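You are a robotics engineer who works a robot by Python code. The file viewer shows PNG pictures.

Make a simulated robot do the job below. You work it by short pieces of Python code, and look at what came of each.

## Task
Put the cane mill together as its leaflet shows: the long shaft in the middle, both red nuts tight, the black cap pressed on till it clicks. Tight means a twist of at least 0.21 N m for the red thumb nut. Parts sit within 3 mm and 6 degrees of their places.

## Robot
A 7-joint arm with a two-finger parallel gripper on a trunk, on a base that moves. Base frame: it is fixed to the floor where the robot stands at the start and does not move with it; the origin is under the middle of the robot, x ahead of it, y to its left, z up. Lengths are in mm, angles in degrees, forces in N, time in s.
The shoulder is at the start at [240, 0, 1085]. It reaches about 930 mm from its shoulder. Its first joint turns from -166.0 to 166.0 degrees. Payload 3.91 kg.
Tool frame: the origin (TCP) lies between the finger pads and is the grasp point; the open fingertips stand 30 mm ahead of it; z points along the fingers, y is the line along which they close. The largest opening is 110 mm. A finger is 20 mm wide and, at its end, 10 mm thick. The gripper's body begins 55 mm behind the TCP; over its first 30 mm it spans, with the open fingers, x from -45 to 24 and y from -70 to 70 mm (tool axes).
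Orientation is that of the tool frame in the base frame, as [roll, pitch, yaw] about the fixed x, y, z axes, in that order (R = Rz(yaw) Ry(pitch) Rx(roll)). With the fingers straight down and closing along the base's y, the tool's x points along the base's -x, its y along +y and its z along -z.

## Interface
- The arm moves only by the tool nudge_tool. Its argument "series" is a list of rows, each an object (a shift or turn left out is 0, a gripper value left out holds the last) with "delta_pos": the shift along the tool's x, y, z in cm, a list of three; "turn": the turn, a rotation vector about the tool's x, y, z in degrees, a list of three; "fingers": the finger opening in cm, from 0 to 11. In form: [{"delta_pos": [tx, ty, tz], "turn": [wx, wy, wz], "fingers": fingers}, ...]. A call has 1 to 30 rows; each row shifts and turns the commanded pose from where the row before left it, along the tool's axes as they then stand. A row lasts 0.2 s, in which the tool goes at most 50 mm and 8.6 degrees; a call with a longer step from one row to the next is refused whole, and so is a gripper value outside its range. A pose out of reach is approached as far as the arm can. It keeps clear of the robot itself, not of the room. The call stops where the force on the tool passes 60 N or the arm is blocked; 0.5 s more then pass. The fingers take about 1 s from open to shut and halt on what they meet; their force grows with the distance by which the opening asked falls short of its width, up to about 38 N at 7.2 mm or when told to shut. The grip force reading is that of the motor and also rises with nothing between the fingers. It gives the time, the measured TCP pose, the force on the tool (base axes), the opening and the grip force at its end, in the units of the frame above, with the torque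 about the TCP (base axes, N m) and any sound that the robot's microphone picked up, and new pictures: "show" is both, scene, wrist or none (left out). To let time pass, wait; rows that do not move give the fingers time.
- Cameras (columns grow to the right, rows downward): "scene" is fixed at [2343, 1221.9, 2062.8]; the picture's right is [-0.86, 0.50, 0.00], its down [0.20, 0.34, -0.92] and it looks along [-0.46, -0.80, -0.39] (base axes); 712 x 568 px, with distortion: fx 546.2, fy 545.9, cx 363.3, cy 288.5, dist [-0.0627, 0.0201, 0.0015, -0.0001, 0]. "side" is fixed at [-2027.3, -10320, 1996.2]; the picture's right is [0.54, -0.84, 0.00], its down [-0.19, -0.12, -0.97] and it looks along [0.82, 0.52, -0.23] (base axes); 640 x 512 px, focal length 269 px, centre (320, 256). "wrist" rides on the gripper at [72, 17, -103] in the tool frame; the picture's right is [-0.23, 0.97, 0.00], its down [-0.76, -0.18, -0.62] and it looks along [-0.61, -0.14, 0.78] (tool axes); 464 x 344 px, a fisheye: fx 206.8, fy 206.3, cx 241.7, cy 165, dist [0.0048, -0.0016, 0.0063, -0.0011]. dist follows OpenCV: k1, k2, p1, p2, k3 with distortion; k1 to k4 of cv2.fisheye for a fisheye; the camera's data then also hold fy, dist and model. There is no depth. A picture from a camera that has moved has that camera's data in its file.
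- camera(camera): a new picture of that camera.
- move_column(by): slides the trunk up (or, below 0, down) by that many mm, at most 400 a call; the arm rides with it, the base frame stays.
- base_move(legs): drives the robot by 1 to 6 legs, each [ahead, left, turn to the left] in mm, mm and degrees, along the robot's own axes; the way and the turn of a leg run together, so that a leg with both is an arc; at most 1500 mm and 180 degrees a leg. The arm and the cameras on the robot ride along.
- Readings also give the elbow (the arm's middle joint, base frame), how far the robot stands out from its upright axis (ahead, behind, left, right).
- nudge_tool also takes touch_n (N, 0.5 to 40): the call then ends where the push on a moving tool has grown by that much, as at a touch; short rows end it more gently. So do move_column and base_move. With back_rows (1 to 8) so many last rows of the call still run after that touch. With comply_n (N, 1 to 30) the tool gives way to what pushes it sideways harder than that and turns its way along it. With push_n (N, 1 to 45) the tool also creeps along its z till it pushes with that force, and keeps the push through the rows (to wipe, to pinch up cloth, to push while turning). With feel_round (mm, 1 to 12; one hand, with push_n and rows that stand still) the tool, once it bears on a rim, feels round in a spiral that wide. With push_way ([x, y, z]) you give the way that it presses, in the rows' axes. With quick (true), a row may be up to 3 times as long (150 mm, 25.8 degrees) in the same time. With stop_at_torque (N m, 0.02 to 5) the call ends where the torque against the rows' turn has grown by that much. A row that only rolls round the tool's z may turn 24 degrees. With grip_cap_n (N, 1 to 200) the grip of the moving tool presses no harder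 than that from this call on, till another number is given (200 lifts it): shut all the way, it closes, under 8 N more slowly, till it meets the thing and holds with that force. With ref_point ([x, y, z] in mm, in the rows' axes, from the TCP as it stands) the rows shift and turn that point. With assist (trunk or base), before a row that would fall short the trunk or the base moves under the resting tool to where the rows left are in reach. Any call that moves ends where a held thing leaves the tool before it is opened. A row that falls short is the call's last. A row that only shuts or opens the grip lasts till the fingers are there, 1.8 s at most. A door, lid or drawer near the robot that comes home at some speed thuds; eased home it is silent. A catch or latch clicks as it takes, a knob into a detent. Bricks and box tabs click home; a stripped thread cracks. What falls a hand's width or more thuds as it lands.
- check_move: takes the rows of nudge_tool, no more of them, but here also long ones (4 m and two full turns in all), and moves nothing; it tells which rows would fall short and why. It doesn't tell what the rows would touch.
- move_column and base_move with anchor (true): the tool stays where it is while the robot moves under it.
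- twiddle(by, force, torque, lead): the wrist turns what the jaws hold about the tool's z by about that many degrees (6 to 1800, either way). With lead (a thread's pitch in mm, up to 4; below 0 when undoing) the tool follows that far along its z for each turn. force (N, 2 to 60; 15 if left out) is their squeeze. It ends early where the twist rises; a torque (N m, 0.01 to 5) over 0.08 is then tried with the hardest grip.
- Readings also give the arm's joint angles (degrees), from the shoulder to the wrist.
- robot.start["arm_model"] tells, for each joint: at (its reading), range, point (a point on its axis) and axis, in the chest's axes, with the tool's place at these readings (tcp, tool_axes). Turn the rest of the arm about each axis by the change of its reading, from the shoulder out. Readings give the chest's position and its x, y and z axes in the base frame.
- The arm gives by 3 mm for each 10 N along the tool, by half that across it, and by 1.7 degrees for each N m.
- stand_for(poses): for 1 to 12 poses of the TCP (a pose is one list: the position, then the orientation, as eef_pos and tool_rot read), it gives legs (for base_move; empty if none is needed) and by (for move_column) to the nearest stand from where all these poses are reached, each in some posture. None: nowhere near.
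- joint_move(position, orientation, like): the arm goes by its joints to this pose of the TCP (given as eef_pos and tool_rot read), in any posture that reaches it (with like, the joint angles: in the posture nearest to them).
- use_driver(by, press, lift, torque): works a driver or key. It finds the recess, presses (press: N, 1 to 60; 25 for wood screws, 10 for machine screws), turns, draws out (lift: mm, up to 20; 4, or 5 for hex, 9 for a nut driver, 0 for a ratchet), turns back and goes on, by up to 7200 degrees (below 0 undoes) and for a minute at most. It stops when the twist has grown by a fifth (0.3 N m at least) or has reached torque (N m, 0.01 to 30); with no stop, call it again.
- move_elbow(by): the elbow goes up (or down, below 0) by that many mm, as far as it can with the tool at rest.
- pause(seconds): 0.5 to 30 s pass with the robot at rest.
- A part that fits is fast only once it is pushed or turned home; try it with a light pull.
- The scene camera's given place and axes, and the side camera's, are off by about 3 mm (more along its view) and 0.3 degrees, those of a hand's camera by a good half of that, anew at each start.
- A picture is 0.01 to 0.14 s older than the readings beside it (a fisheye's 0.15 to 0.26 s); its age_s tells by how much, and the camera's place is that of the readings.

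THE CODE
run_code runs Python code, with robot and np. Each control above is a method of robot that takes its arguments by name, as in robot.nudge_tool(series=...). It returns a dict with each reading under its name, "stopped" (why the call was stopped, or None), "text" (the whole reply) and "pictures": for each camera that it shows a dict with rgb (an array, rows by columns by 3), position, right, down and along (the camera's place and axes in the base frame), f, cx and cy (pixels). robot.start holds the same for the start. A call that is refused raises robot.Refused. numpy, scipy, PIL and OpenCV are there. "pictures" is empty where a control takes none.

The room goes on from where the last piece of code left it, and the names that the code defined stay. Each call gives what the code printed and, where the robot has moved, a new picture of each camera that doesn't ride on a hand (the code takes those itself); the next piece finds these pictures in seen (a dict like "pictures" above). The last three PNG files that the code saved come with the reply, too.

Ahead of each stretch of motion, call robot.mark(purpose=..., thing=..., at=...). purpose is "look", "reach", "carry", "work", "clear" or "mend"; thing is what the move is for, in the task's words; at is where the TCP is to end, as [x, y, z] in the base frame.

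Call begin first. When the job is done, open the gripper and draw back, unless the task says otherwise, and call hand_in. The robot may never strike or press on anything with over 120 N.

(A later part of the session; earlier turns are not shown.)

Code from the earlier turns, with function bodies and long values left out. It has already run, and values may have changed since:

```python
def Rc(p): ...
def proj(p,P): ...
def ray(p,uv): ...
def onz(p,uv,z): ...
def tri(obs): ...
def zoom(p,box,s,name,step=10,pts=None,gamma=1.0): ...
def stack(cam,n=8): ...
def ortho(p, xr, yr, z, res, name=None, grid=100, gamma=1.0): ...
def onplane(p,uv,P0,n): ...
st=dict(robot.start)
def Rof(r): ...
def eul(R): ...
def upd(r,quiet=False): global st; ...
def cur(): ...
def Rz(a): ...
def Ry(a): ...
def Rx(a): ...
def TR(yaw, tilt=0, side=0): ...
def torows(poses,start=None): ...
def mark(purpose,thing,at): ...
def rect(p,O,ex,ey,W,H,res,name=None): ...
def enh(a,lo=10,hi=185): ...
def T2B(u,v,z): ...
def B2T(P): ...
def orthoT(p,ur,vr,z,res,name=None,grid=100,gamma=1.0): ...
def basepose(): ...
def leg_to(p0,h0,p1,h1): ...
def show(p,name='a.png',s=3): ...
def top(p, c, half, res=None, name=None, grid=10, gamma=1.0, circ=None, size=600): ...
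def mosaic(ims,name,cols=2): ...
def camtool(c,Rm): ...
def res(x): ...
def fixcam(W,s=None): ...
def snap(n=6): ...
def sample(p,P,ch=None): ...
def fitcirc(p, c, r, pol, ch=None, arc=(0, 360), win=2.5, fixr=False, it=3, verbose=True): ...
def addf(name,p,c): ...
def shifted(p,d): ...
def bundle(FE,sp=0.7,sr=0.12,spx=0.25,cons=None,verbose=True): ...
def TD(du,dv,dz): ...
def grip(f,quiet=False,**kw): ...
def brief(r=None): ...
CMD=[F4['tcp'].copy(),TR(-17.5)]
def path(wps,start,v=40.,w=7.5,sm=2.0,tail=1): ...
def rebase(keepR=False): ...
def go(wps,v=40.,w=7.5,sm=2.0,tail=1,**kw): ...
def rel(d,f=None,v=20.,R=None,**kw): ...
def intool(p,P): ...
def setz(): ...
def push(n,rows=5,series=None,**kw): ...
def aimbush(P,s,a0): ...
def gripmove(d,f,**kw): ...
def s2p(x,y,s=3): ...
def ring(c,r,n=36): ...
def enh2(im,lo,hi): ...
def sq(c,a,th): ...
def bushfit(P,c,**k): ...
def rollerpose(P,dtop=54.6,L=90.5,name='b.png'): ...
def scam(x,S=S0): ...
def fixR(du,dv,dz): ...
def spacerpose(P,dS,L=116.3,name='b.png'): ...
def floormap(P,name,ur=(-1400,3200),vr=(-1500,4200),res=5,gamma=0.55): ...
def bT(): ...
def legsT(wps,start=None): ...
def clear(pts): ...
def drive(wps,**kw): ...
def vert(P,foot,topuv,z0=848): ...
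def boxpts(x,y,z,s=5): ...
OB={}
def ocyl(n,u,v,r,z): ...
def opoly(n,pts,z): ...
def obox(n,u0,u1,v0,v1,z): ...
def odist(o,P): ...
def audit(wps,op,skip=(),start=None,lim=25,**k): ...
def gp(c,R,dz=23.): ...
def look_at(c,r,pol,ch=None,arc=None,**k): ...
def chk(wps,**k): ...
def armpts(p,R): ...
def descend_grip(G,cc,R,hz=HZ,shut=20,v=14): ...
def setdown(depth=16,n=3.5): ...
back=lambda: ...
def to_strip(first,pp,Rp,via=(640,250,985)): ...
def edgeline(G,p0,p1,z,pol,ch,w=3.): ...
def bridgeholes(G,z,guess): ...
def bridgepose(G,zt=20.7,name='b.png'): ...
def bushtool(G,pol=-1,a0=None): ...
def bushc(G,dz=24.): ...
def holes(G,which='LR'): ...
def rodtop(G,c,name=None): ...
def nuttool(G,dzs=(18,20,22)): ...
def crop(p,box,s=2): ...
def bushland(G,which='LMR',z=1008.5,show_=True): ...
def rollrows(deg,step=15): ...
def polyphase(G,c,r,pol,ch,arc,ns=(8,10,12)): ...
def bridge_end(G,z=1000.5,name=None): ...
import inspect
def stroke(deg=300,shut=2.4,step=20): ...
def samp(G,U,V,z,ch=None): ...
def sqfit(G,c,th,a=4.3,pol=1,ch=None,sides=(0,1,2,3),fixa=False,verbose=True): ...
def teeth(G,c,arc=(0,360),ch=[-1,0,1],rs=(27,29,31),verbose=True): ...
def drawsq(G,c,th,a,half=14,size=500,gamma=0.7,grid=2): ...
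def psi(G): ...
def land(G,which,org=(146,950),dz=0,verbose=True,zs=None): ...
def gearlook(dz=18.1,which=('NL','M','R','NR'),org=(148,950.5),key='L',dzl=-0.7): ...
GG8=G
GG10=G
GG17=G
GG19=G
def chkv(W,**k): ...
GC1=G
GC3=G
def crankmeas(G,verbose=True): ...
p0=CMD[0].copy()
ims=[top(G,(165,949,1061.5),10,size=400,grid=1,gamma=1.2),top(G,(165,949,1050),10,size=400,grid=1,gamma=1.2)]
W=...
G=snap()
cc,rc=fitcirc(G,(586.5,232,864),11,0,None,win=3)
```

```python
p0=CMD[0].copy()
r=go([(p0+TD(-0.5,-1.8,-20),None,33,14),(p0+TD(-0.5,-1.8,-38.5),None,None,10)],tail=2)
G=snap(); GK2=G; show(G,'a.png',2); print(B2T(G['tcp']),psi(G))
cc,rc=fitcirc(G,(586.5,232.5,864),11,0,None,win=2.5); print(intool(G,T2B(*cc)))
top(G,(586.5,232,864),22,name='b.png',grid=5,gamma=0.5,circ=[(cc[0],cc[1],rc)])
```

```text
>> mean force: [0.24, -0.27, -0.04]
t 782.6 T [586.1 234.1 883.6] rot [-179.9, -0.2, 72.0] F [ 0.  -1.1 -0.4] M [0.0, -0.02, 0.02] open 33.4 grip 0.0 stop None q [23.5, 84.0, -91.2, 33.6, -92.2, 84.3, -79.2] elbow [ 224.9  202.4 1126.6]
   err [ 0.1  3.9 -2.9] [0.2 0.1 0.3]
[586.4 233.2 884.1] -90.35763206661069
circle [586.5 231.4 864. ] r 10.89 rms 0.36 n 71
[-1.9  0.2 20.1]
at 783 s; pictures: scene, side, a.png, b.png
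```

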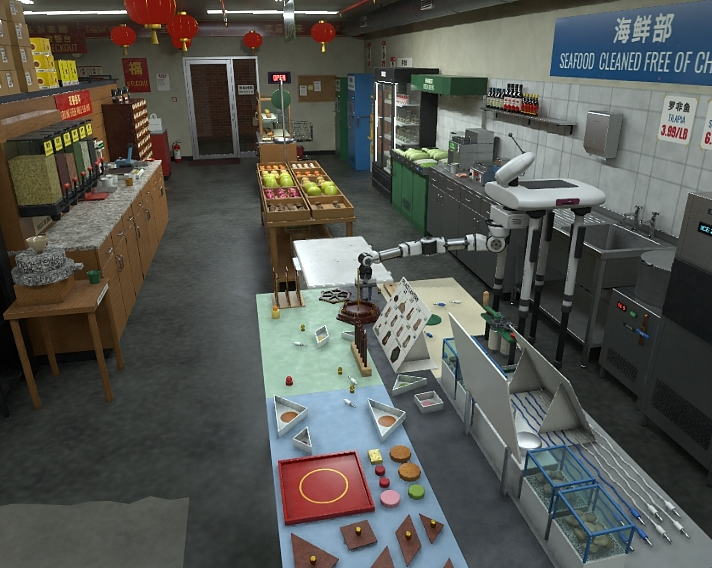

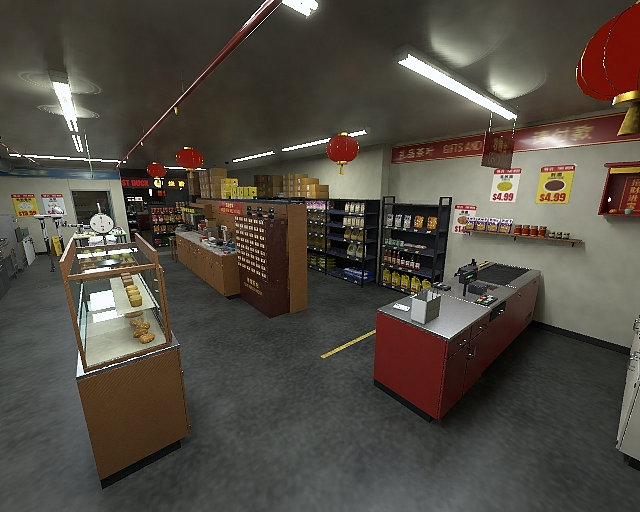

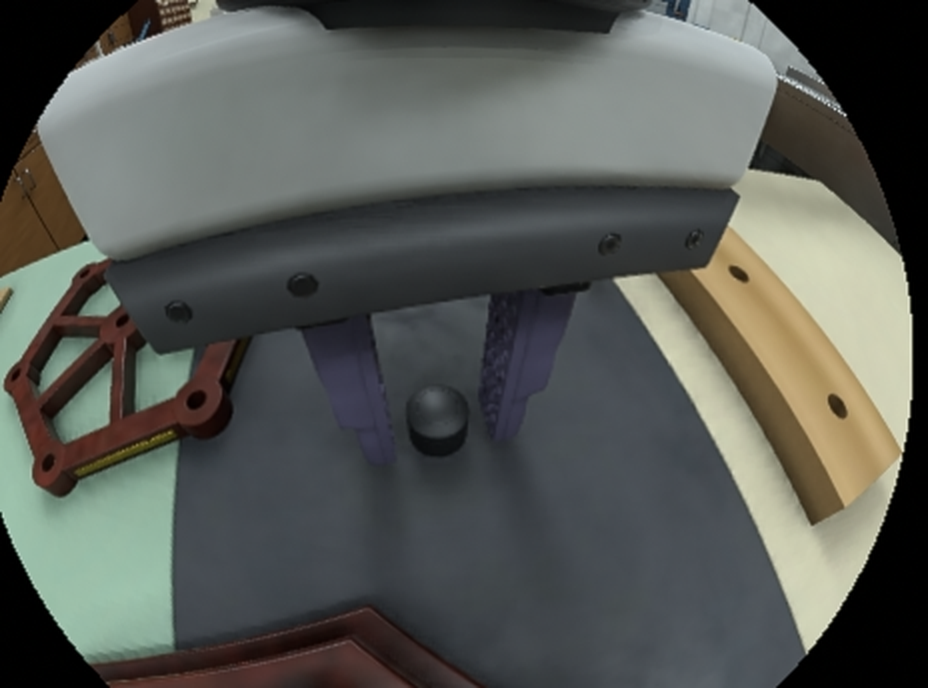

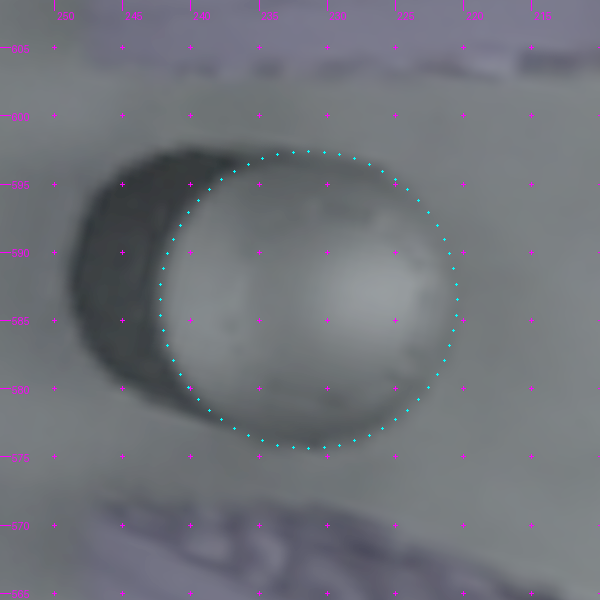

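```python
gripmove((0.2,-1.6,-0.8),10)
upd(robot.nudge_tool(series=[{'delta_pos':[0,0,0]}]),True) if st['grip_force']<25 else None
G=snap(); GK3=G; show(G,'a.png',2); print(B2T(G['tcp']),psi(G))
cc,rc=fitcirc(G,(586.5,232,864),10.9,1,None,win=2,arc=(200,340),fixr=True); print(intool(G,T2B(*cc)))
cc2,rc2=fitcirc(G,(586.5,232,864),10.9,-1,None,win=2,arc=(30,140),fixr=True); print(intool(G,T2B(*cc2)))
cc3,rc3=fitcirc(G,(586.5,232,848.3),10.9,1,None,win=2,arc=(30,140),fixr=True); print(intool(G,T2B(*cc3)))
mosaic([top(G,(586.5,232,864),20,grid=5,size=480,gamma=0.5,circ=[(cc2[0],cc2[1],rc2)]),top(G,(586.5,232,848.3),20,grid=5,size=480,gamma=0.5,circ=[(cc3[0],cc3[1],rc3)])],'b.png')
```

```text
t 783.7 T [585.5 230.9 882.3] rot [180.0, -0.2, 72.0] F [-0.1  0.3  1.9] M [0.0, 0.01, 0.06] open 21.0 grip 38.3 stop None q [23.7, 83.9, -91.2, 33.7, -92.2, 84.3, -79.3] elbow [ 225.   199.6 1124.3]
[585.7 231.2 883.6] -90.31570638973754
circle [585.7 230.6 864. ] r 10.90 rms 0.15 n 25
[-0.7  0.  19.6]
circle [585.6 230.6 864. ] r 10.90 rms 0.09 n 21
[-0.7 -0.1 19.6]
circle [585.5 230.6 848.3] r 10.90 rms 0.08 n 22
[-0.8 -0.1 35.3]
at 784 s; pictures: scene, side, a.png, b.png
```

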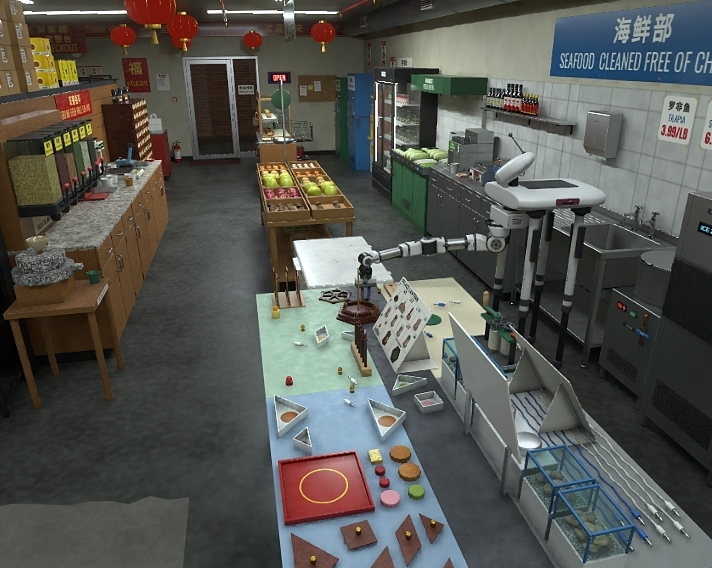

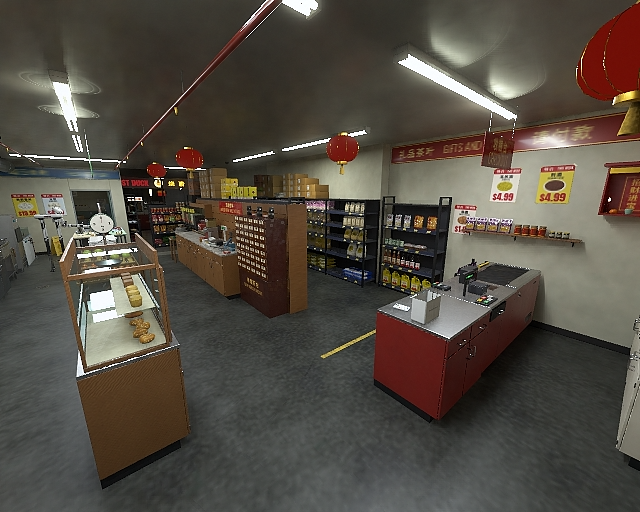

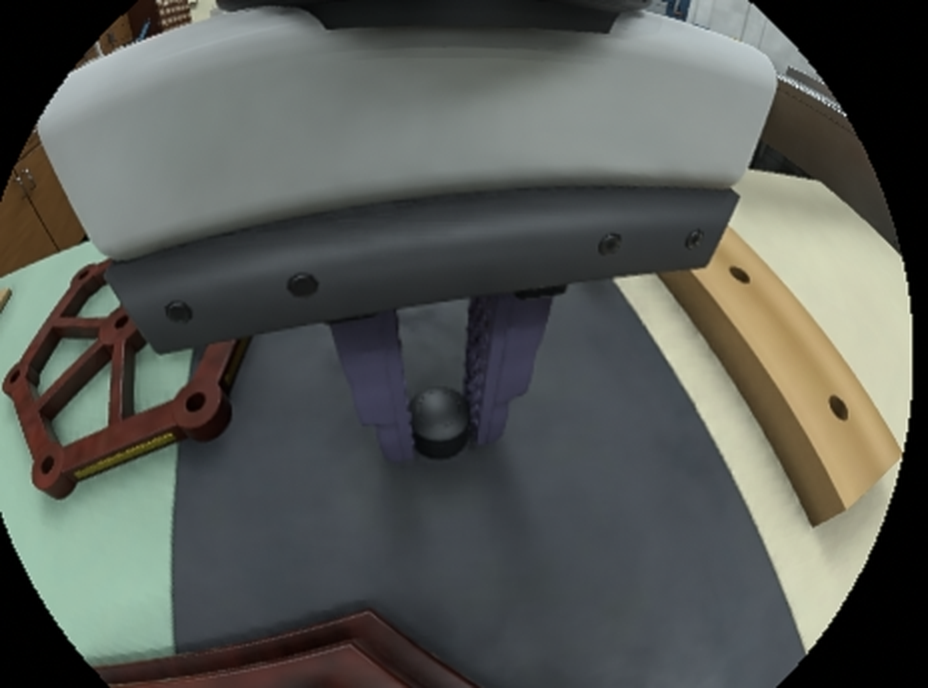

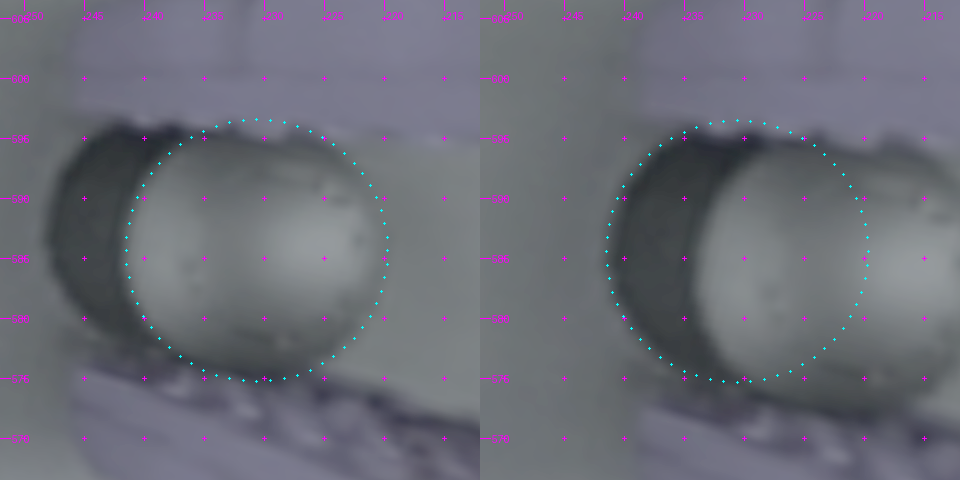

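```python
p0=CMD[0].copy(); OB.pop('capS',None)
mark('carry','black cap',T2B(166.4,949.3,1092))
W=[(p0+[0,0,65],None,None,25),(T2B(500,300,1040),None,None,45),(T2B(290,640,1110),None,None,45),(T2B(240,870,1115),None,None,40),(T2B(172,944,1112),None,None,25),(T2B(166.4,949,1104),None,None,7)]
chk(W); audit(W,21,lim=35)
r=go(W,tail=3)
def capmeas():
    G=snap(); show(G,'a.png',2); t=B2T(G['tcp']); print(t,'psi %.1f'%psi(G))
    b=B2T(G['tcp']+G['R']@np.array([-0.75,0,35.3]))
    cb,_=fitcirc(G,b,10.9,1,None,win=2,arc=(35,140),fixr=True); print('cap bottom in tool',np.round(intool(G,T2B(*cb)),2))
    cl,thl,al=sqfit(G,(134,1001.3,1032),-12,a=3.65,pol=-1)
    chb,rh=fitcirc(G,(166,948,1049.5),14,-1,[-1,1,0],arc=(0,180),win=2.5,fixr=True)
    t1=cl[:2]+[32.3,-52.8]; t2=chb[:2]+[0.5,0.5]
    print('tip from L',np.round(t1,2),'from hub',np.round(t2,2),'cap',np.round(cb[:2],2),'to go',np.round(t1-cb[:2],2),np.round(t2-cb[:2],2))
    mosaic([top(G,(166,950,1049.5),25,size=480,grid=5,circ=[(chb[0],chb[1],14)],gamma=0.7),drawsq(G,cl,thl,al,half=16,size=480,gamma=1)],'b.png')
    return G
G=GK4=capmeas()
```

```text
in reach
rows 30 max stretch 712 {('crank arm', 'hand'): (22, 28), ('shaftM', 'hand'): (12, 28)}
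  >> mean force: [0.01, 0.09, 0.1]
t 790.3 T [ 162.5  948.9 1105.1] rot [-179.9, -0.2, 72.0] F [-0.4 -0.4  0.9] M [-0.03, 0.0, 0.01] open 21.0 grip 37.3 stop None q [-49.3, 102.4, -91.2, 33.2, -82.1, 99.6, -6.6] elbow [  87.6  600.8 1242.5]
   err [-3.9 -0.1  1.1] [0.2 0.1 0.3]
[ 163.6  948.6 1104.8] psi -90.3
circle [ 163.1  947.8 1069.5] r 10.90 rms 0.28 n 21
cap bottom in tool [-1.  -0.5 35.3]
square [ 133.8 1000.5] z 1032 ang -12.0 side 7.34 score 958
circle [ 166.2  947.  1049.5] r 14.00 rms 0.39 n 36
tip from L [166.1 947.7] from hub [166.7 947.5] cap [163.1 947.8] to go [ 3.1 -0.1] [ 3.6 -0.3]
at 790 s; pictures: scene, side, a.png, b.png
```

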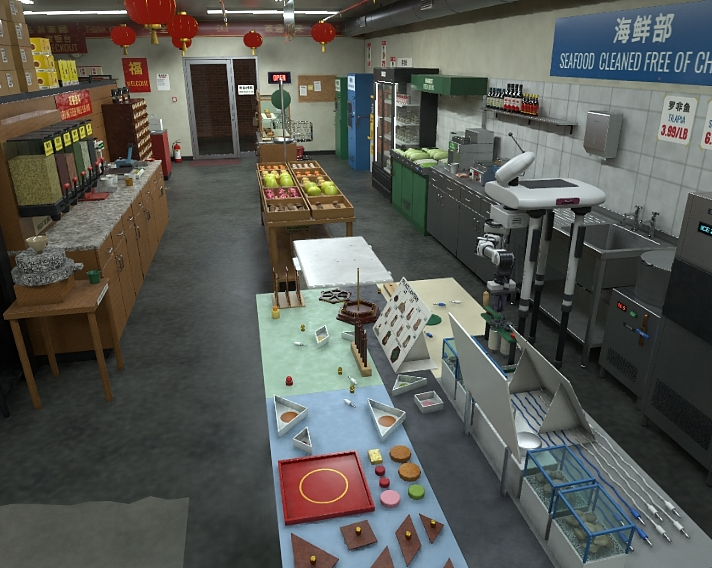

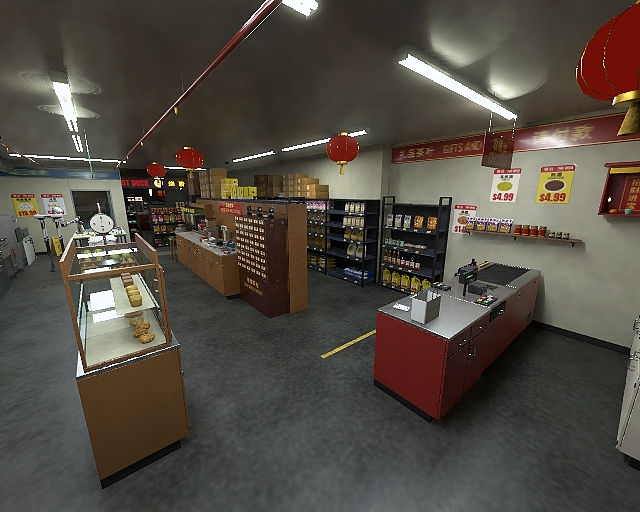

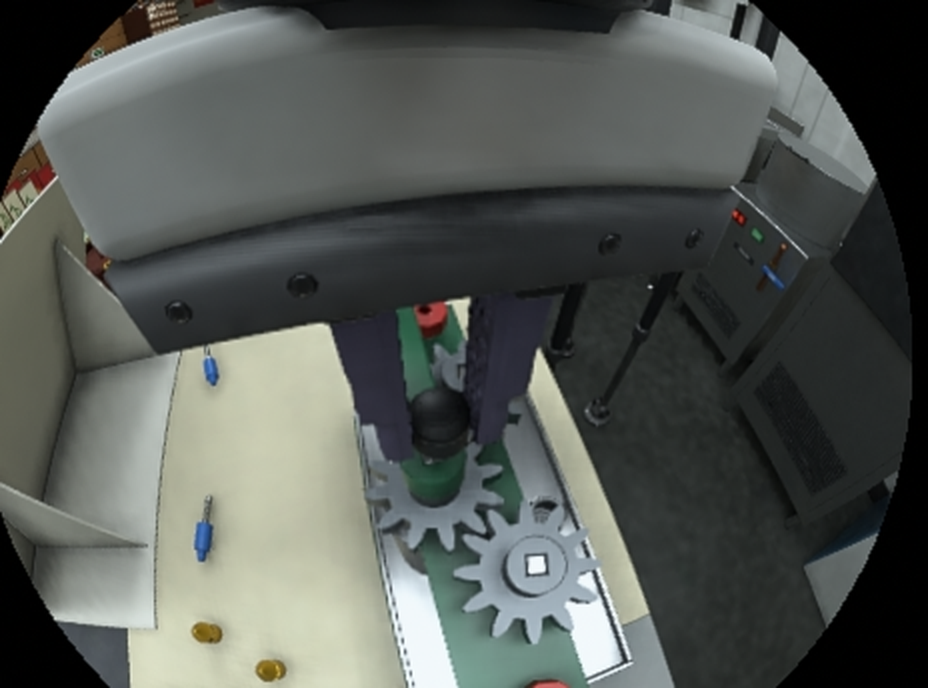

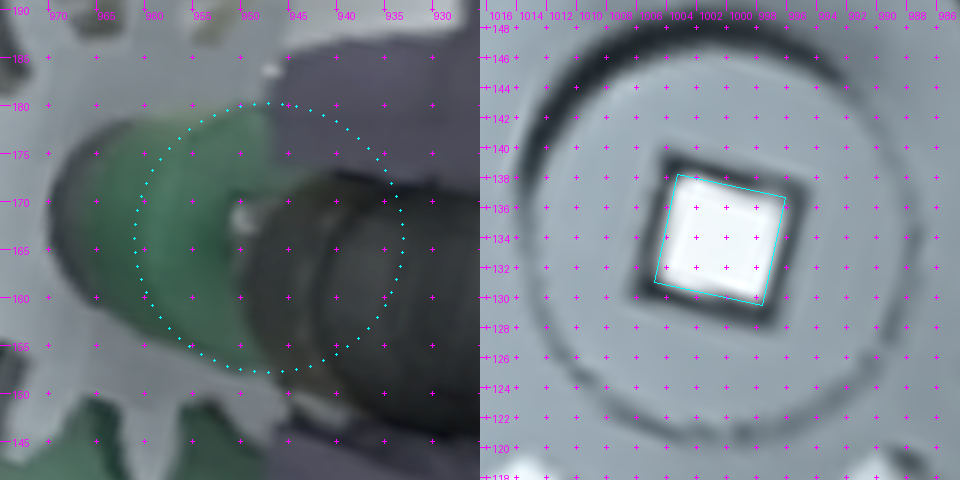

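```python
p0=CMD[0].copy()
r=go([(p0+TD(1.8,-0.1,-4),None,None,2)],sm=0,tail=3)
G=GK5=capmeas()
```

```text
>> mean force: [-0.16, -0.38, -0.3]
t 791.6 T [ 165.2  949.2 1099.1] rot [-179.9, -0.2, 72.0] F [-0.6 -0.2 -0.8] M [0.01, -0.03, 0.0] open 21.0 grip 37.6 stop None q [-49.1, 102.1, -91.3, 33.4, -82.2, 99.2, -6.6] elbow [  87.5  603.6 1240.1]
   err [-3.   0.3 -0.9] [0.2 0.1 0.3]
[ 165.6  949.5 1099.9] psi -90.3
circle [ 165.4  948.4 1064.6] r 10.90 rms 0.22 n 21
cap bottom in tool [-1.2 -0.1 35.3]
square [ 134.4 1001.5] z 1032 ang -13.7 side 7.11 score 938
circle [ 166.8  950.8 1049.5] r 14.00 rms 0.49 n 36
tip from L [166.7 948.7] from hub [167.3 951.3] cap [165.4 948.4] to go [1.3 0.3] [1.9 2.9]
at 792 s; pictures: scene, side, a.png, b.png
```

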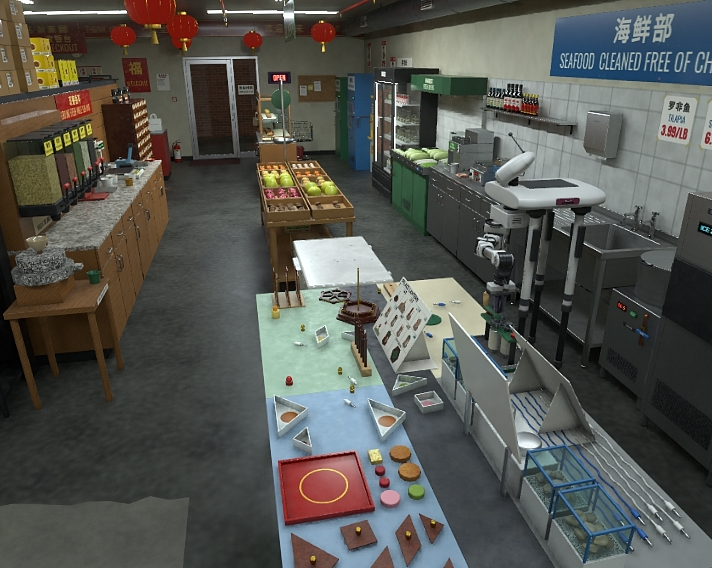

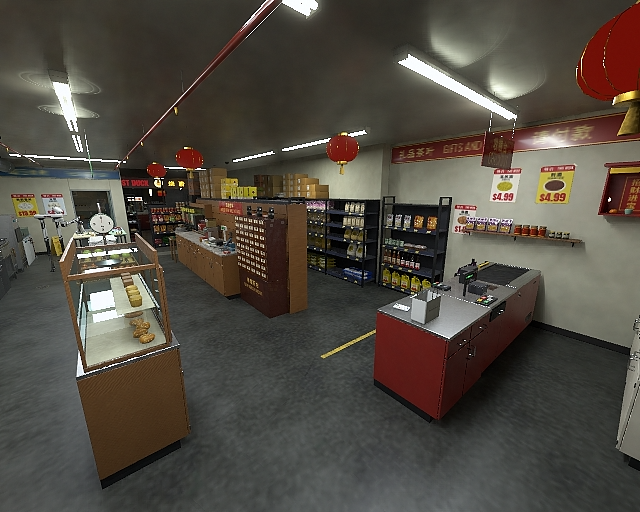

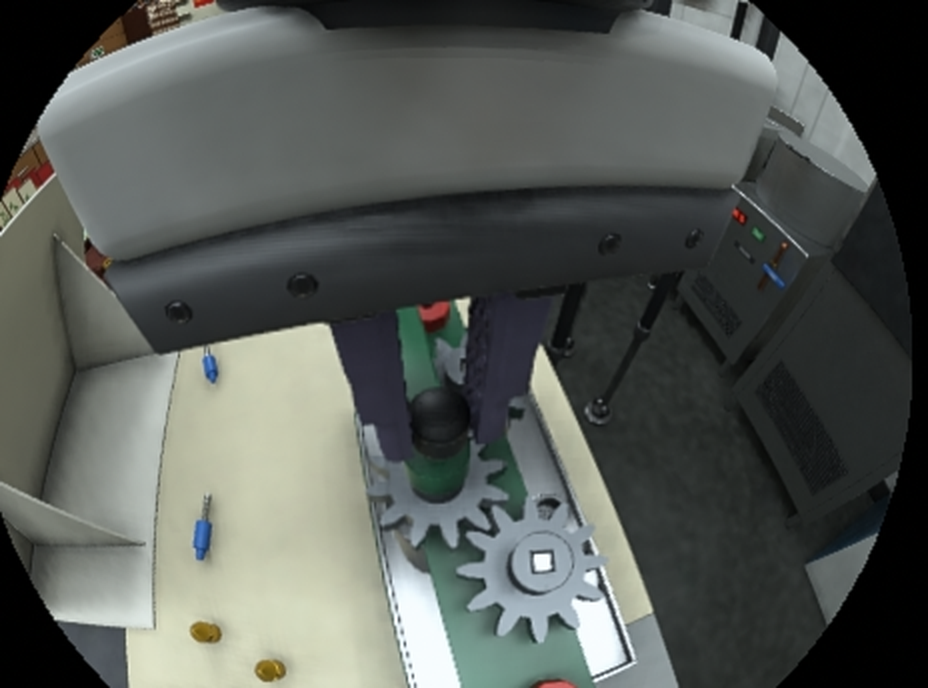

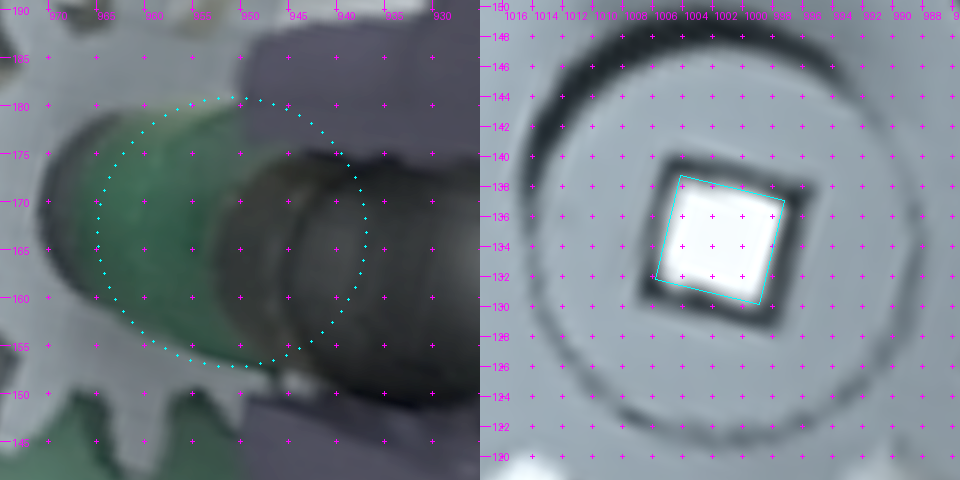

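```python
p0=CMD[0].copy()
r=go([(p0+TD(1.0,0.2,-1.5),None,None,1.5),(p0+TD(1.0,0.2,-17),None,None,2)],sm=0,tail=2,touch_n=5)
if r['stopped']: setz()
print(r['text'])
G=GK6=capmeas()
```

```text
>> stopped in row 10: the force on the tool changed by as much as was asked; the commanded pose now lies on the row's line, as far along as the tool got
STOPPED stopped in row 10: the force on the tool changed by as much as was asked; the commanded pose now lies on the row's line, as far along as the tool got
t 794.0 T [ 167.1  949.7 1089.7] rot [-179.9, -0.2, 72.0] F [0.1 0.3 0.2] M [-0.05, -0.06, 0.02] open 21.0 grip 37.9 stop stopped in row 10: the force on the tool changed by as much as was asked; the commanded pose now lies on the row's line, as far along as the tool got q [-48.7, 101.2, -91.5, 33.9, -82.4, 98.3, -6.5] elbow [  90.9  598.8 1236.5]
   err [-2.1  0.6  6.7] [0.2 0.1 0.3]
clock: 794.0
eef_pos: [785.9, -305.1, 1089.7]
tool_rot: [-179.9, -0.2, 72.0]
wrist_force: [0.2, 0.2, 0.2]
ft_torque: [-0.05, -0.06, 0.02]
opening: 21.0
grip_force: 37.9
joint angles: [-48.7, 101.2, -91.5, 33.9, -82.4, 98.3, -6.5]
elbow: [606.6, -616.2, 1236.5]
joints allow a turn about the tool's z of: [180.0, -160.0]
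trunk travel left (down, up): [-682.0, 0.0]
robot x, y, heading: [92.5, -756.0, -17.6]
stands out: [580.0, 340.0, 738.0, 340.0]
chest position: [228.0, -797.9, 1167.9]
chest axes: [[0.9536, -0.301, 0.0001], [0.301, 0.9536, 0.0001], [-0.0001, -0.0001, 1.0]]
stopped in row 10: the force on the tool changed by as much as was asked; the commanded pose now lies on the row's line, as far along as the tool got
[ 167.5  949.6 1090.1] psi -90.3
circle [ 166.9  948.5 1054.8] r 10.90 rms 0.22 n 20
cap bottom in tool [-1.2 -0.5 35.3]
square [ 134.1 1000.6] z 1032 ang -11.9 side 7.08 score 1023
circle [ 168.5  951.4 1049.5] r 14.00 rms 0.47 n 33
tip from L [166.4 947.8] from hub [169.  951.9] cap [166.9 948.5] to go [-0.5 -0.7] [2.  3.4]
at 794 s; pictures: scene, side, a.png, b.png
```

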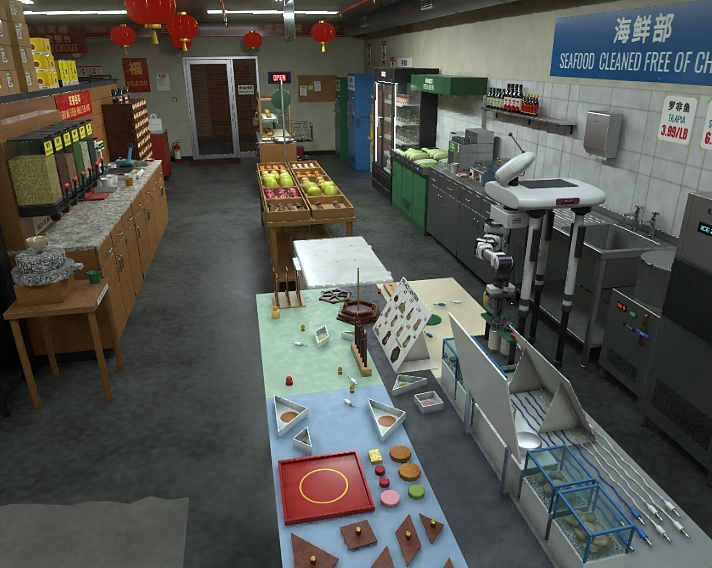

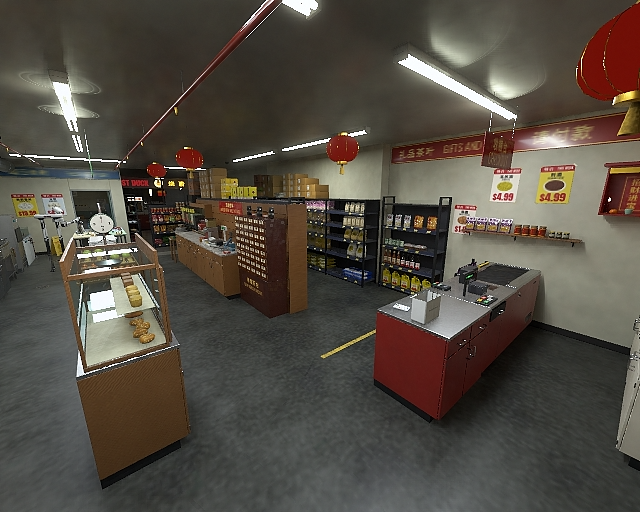

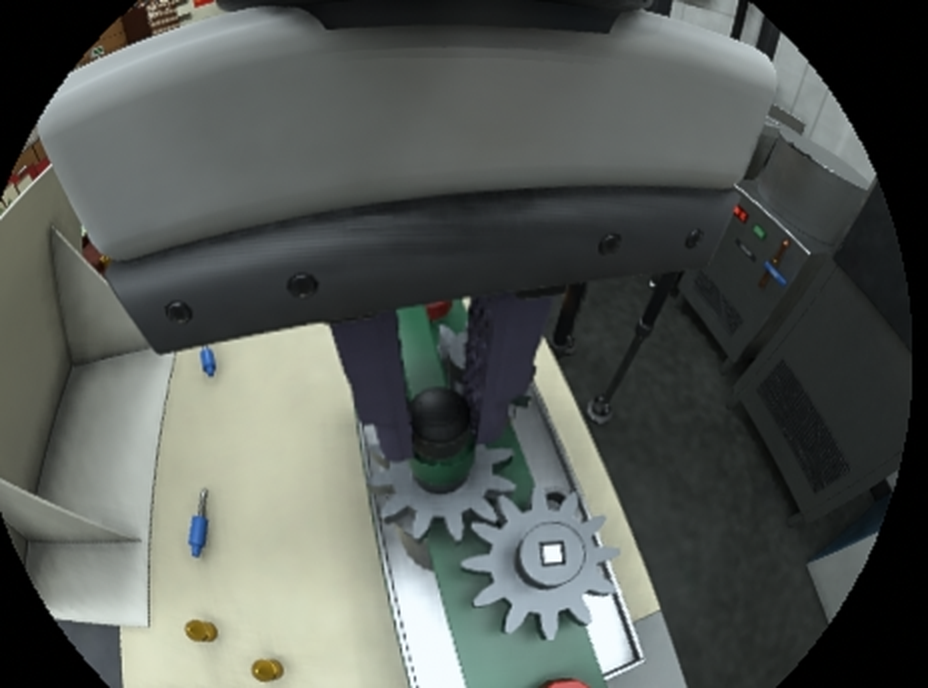

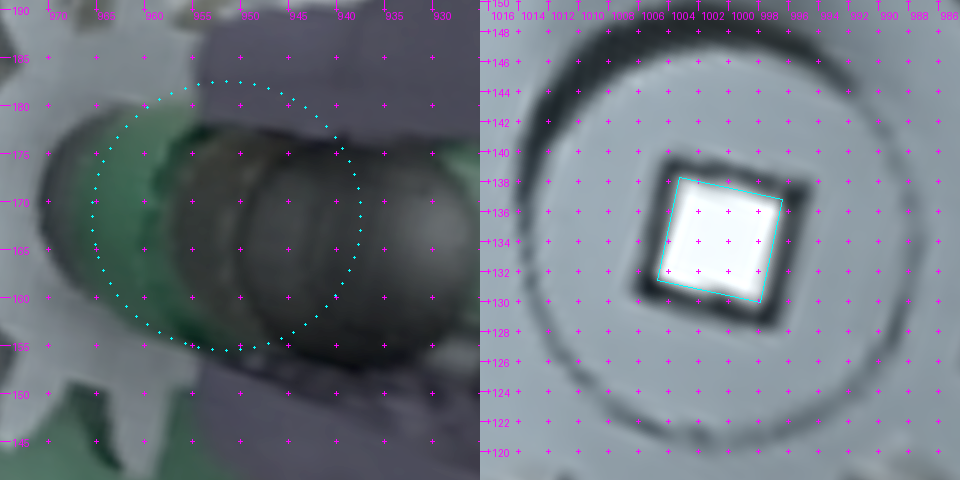

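```python
mark('work','black cap',G['tcp']+[0,0,-4.5])
r=push(25,rows=7)
print(r['text'])
G=GK7=capmeas()
```

```text
>> mean force: [0.55, 0.29, 18.94] | heard: snap
t 795.6 T [ 167.4  949.3 1088.1] rot [179.9, -0.6, 72.0] F [ 1.  -0.5 24.5] M [-0.07, 0.03, -0.01] open 21.0 grip 37.7 stop None q [-48.3, 101.0, -91.4, 34.8, -82.5, 97.7, -6.0] elbow [  94.4  597.6 1233.3]
clock: 795.6
eef_pos: [786.1, -305.5, 1088.1]
tool_rot: [179.9, -0.6, 72.0]
wrist_force: [0.8, -0.8, 24.5]
mean force: [0.55, 0.29, 18.94]
ft_torque: [-0.07, 0.03, -0.01]
opening: 21.0
grip_force: 37.7
joint angles: [-48.3, 101.0, -91.4, 34.8, -82.5, 97.7, -6.0]
elbow: [609.6, -618.4, 1233.3]
joints allow a turn about the tool's z of: [180.0, -160.0]
trunk travel left (down, up): [-682.0, 0.0]
robot x, y, heading: [92.5, -756.0, -17.6]
stands out: [579.0, 340.0, 736.0, 340.0]
chest position: [225.1, -798.8, 1166.3]
chest axes: [[0.9536, -0.3009, 0.0015], [0.3009, 0.9536, 0.0017], [-0.0019, -0.0012, 1.0]]
heard: snap
[ 166.8  949.5 1088.1] psi -90.4
circle [ 166.3  948.8 1052.8] r 10.90 rms 0.21 n 21
cap bottom in tool [-1.2 -0.5 35.3]
square [ 134.5 1001.3] z 1032 ang -13.0 side 7.15 score 971
circle [ 167.4  952.  1049.5] r 14.00 rms 0.54 n 33
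tip from L [166.8 948.5] from hub [167.9 952.5] cap [166.3 948.8] to go [ 0.5 -0.2] [1.6 3.7]
at 796 s; pictures: scene, side, a.png, b.png
```

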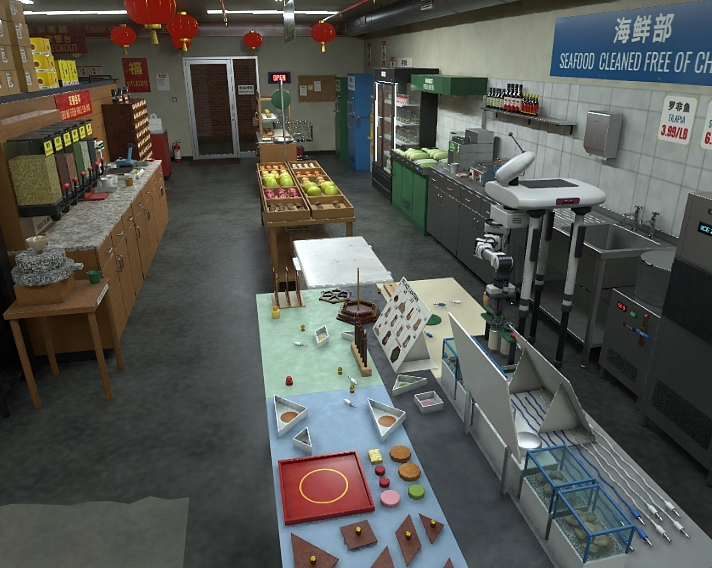

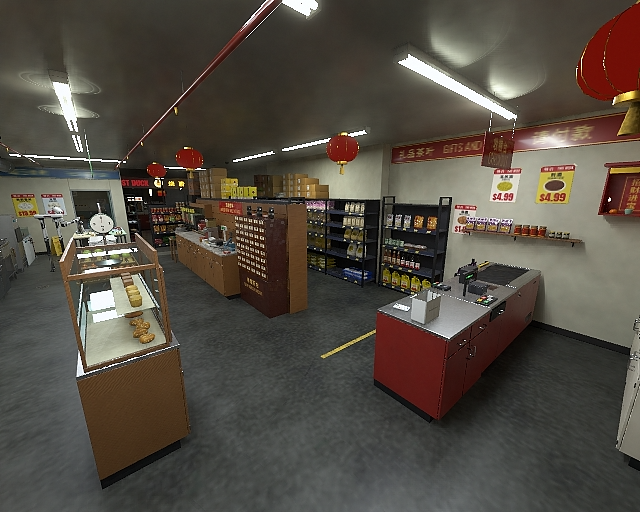

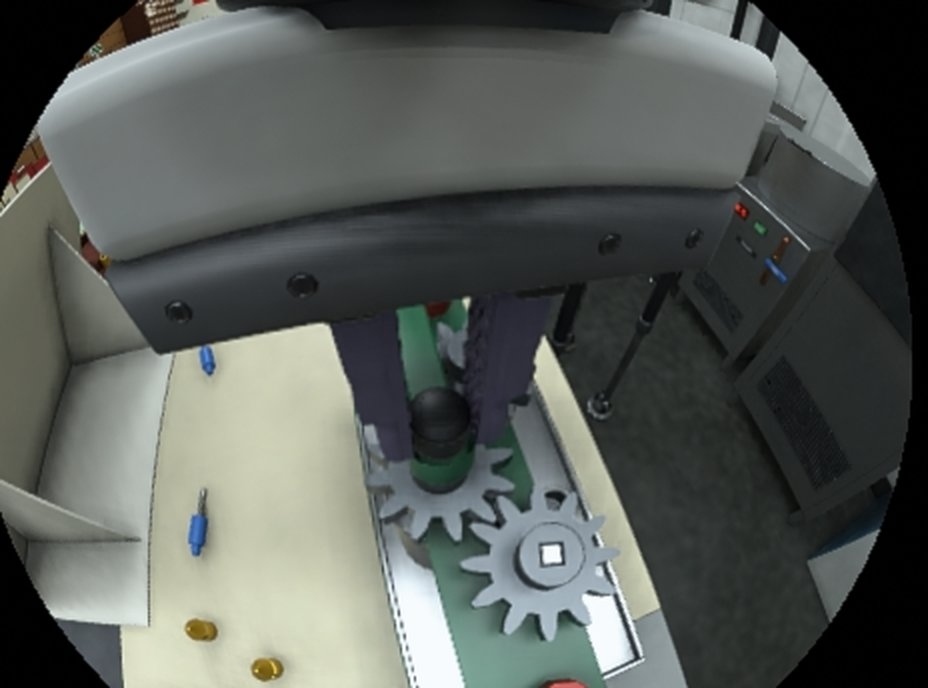

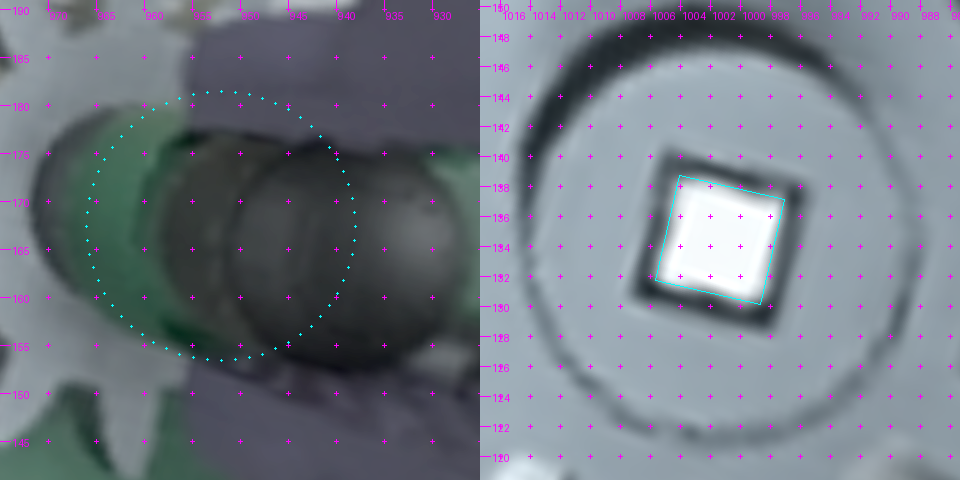

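```python
r=upd(robot.nudge_tool(series=[{'delta_pos':[0,0,-0.175]}]*4+[{'delta_pos':[0,0,0]}]*2),True); brief(); print(r.get('mean force'))
r=upd(robot.nudge_tool(series=[{'delta_pos':[0,0,-0.05]}]*4+[{'delta_pos':[0,0,0]}]*2,touch_n=4),True); brief(); print(r['text'].split('\n')[-3:], r.get('mean force'))
G=GK8=capmeas()
```

```text
t 796.9 T [ 167.8  949.7 1088.1] rot [-180.0, -0.4, 72.0] F [ 0.5 -0.  10.7] M [-0.02, 0.0, 0.01] open 21.0 grip 37.7 stop None q [-48.4, 101.1, -91.4, 34.5, -82.4, 98.0, -6.2] elbow [  93.1  600.  1233.2]
[-0.14, 0.14, 10.65]
t 798.3 T [ 165.2  949.5 1087.7] rot [-180.0, -0.3, 72.0] F [-0.4 -0.   8.7] M [0.01, 0.01, 0.04] open 21.0 grip 38.2 stop None q [-48.6, 101.1, -91.5, 34.2, -82.4, 98.1, -6.3] elbow [  91.8  599.7 1236.9]
['stands out: [580.0, 340.0, 738.0, 340.0]', 'chest position: [226.3, -798.5, 1165.4]', 'chest axes: [[0.9536, -0.301, 0.0005], [0.301, 0.9536, 0.0007], [-0.0007, -0.0005, 1.0]]'] [-0.37, -0.41, 8.74]
[ 166.   949.3 1088.5] psi -90.3
circle [ 165.3  948.4 1053.2] r 10.90 rms 0.20 n 20
cap bottom in tool [-1.2 -0.7 35.3]
square [ 133.1 1000.7] z 1032 ang -12.0 side 7.06 score 1043
circle [ 166.9  952.  1049.5] r 14.00 rms 0.30 n 31
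tip from L [165.4 947.9] from hub [167.4 952.5] cap [165.3 948.4] to go [ 0.1 -0.4] [2.1 4.1]
at 798 s; pictures: scene, side, a.png, b.png
```

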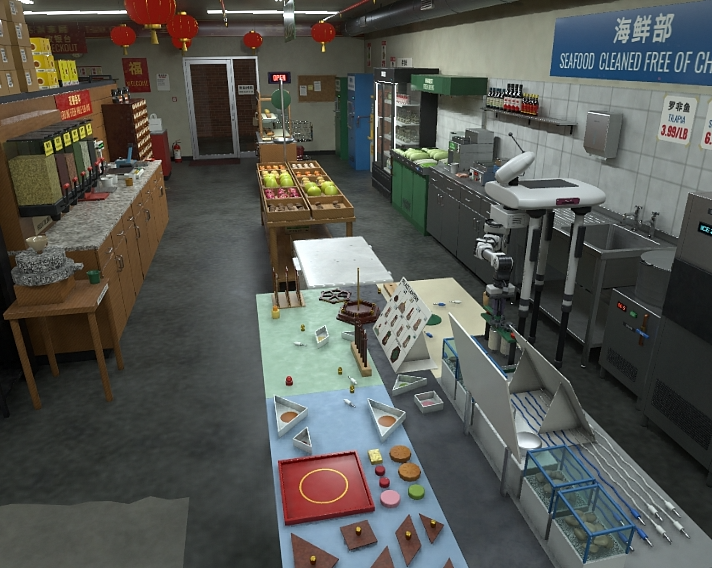

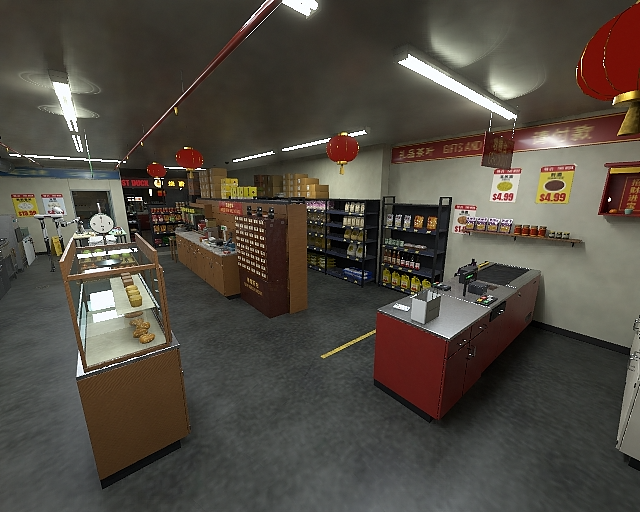

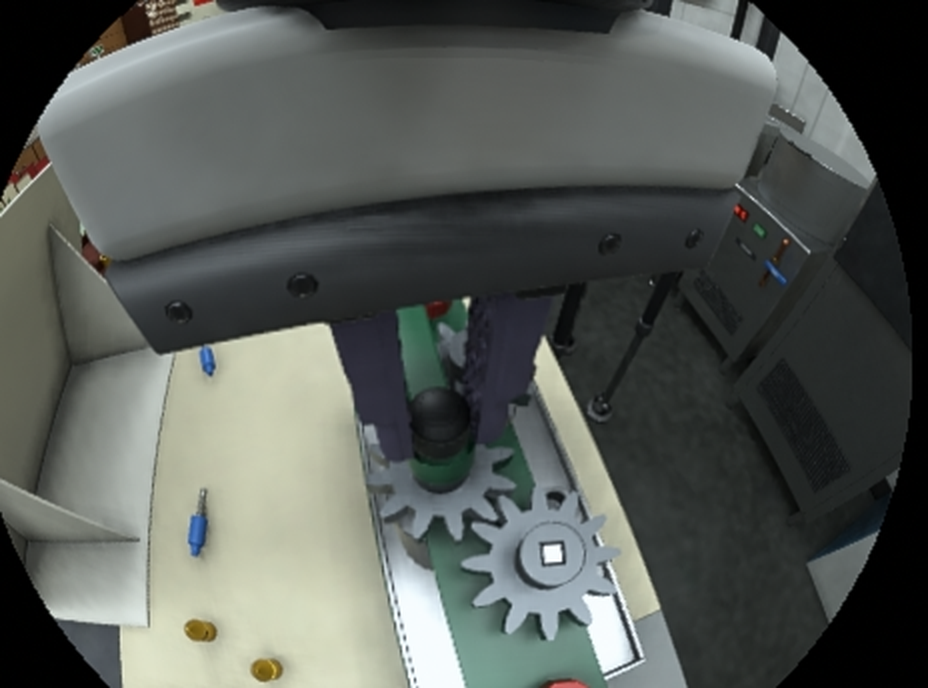

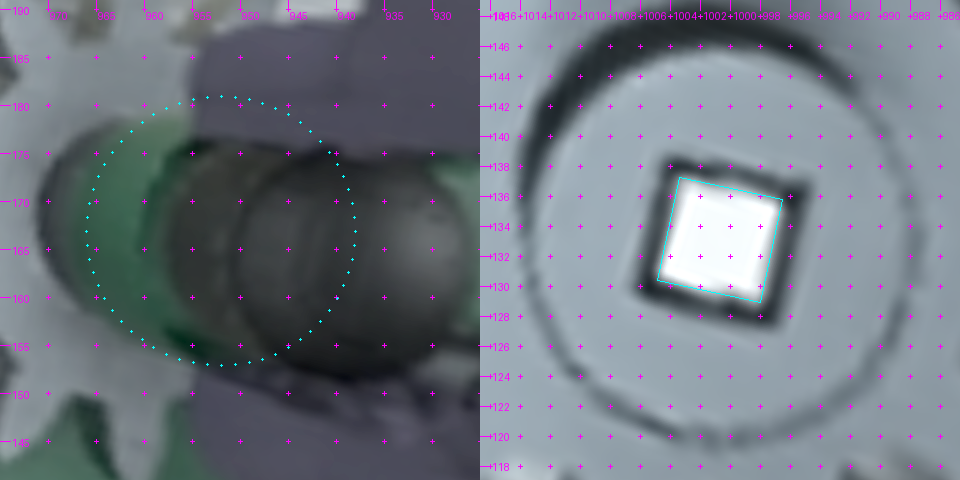

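```python
r=upd(robot.nudge_tool(series=[{'delta_pos':[0,0,-0.15]}]*5+[{'delta_pos':[0,0,0]}]*3),True); brief(); print(r.get('mean force'), r.get('heard'))
G=GK9=capmeas()
```

```text
t 800.0 T [ 168.8  950.5 1088.6] rot [-179.8, -0.1, 72.0] F [-0.3 -1.3 -5. ] M [-0.01, 0.07, -0.05] open 21.0 grip 38.4 stop None q [-48.8, 101.2, -91.5, 33.7, -82.4, 98.3, -6.6] elbow [  92.9  601.8 1234.8]
[-0.78, -0.35, -5.24] None
[ 168.   950.6 1089. ] psi -90.3
circle [ 167.2  949.5 1053.7] r 10.90 rms 0.17 n 20
cap bottom in tool [-1.2 -0.7 35.3]
square [ 134.4 1001. ] z 1032 ang -12.2 side 7.09 score 974
circle [ 168.3  951.6 1049.5] r 14.00 rms 0.58 n 35
tip from L [166.7 948.2] from hub [168.8 952.1] cap [167.2 949.5] to go [-0.5 -1.3] [1.6 2.6]
at 800 s; pictures: scene, side, a.png, b.png
```

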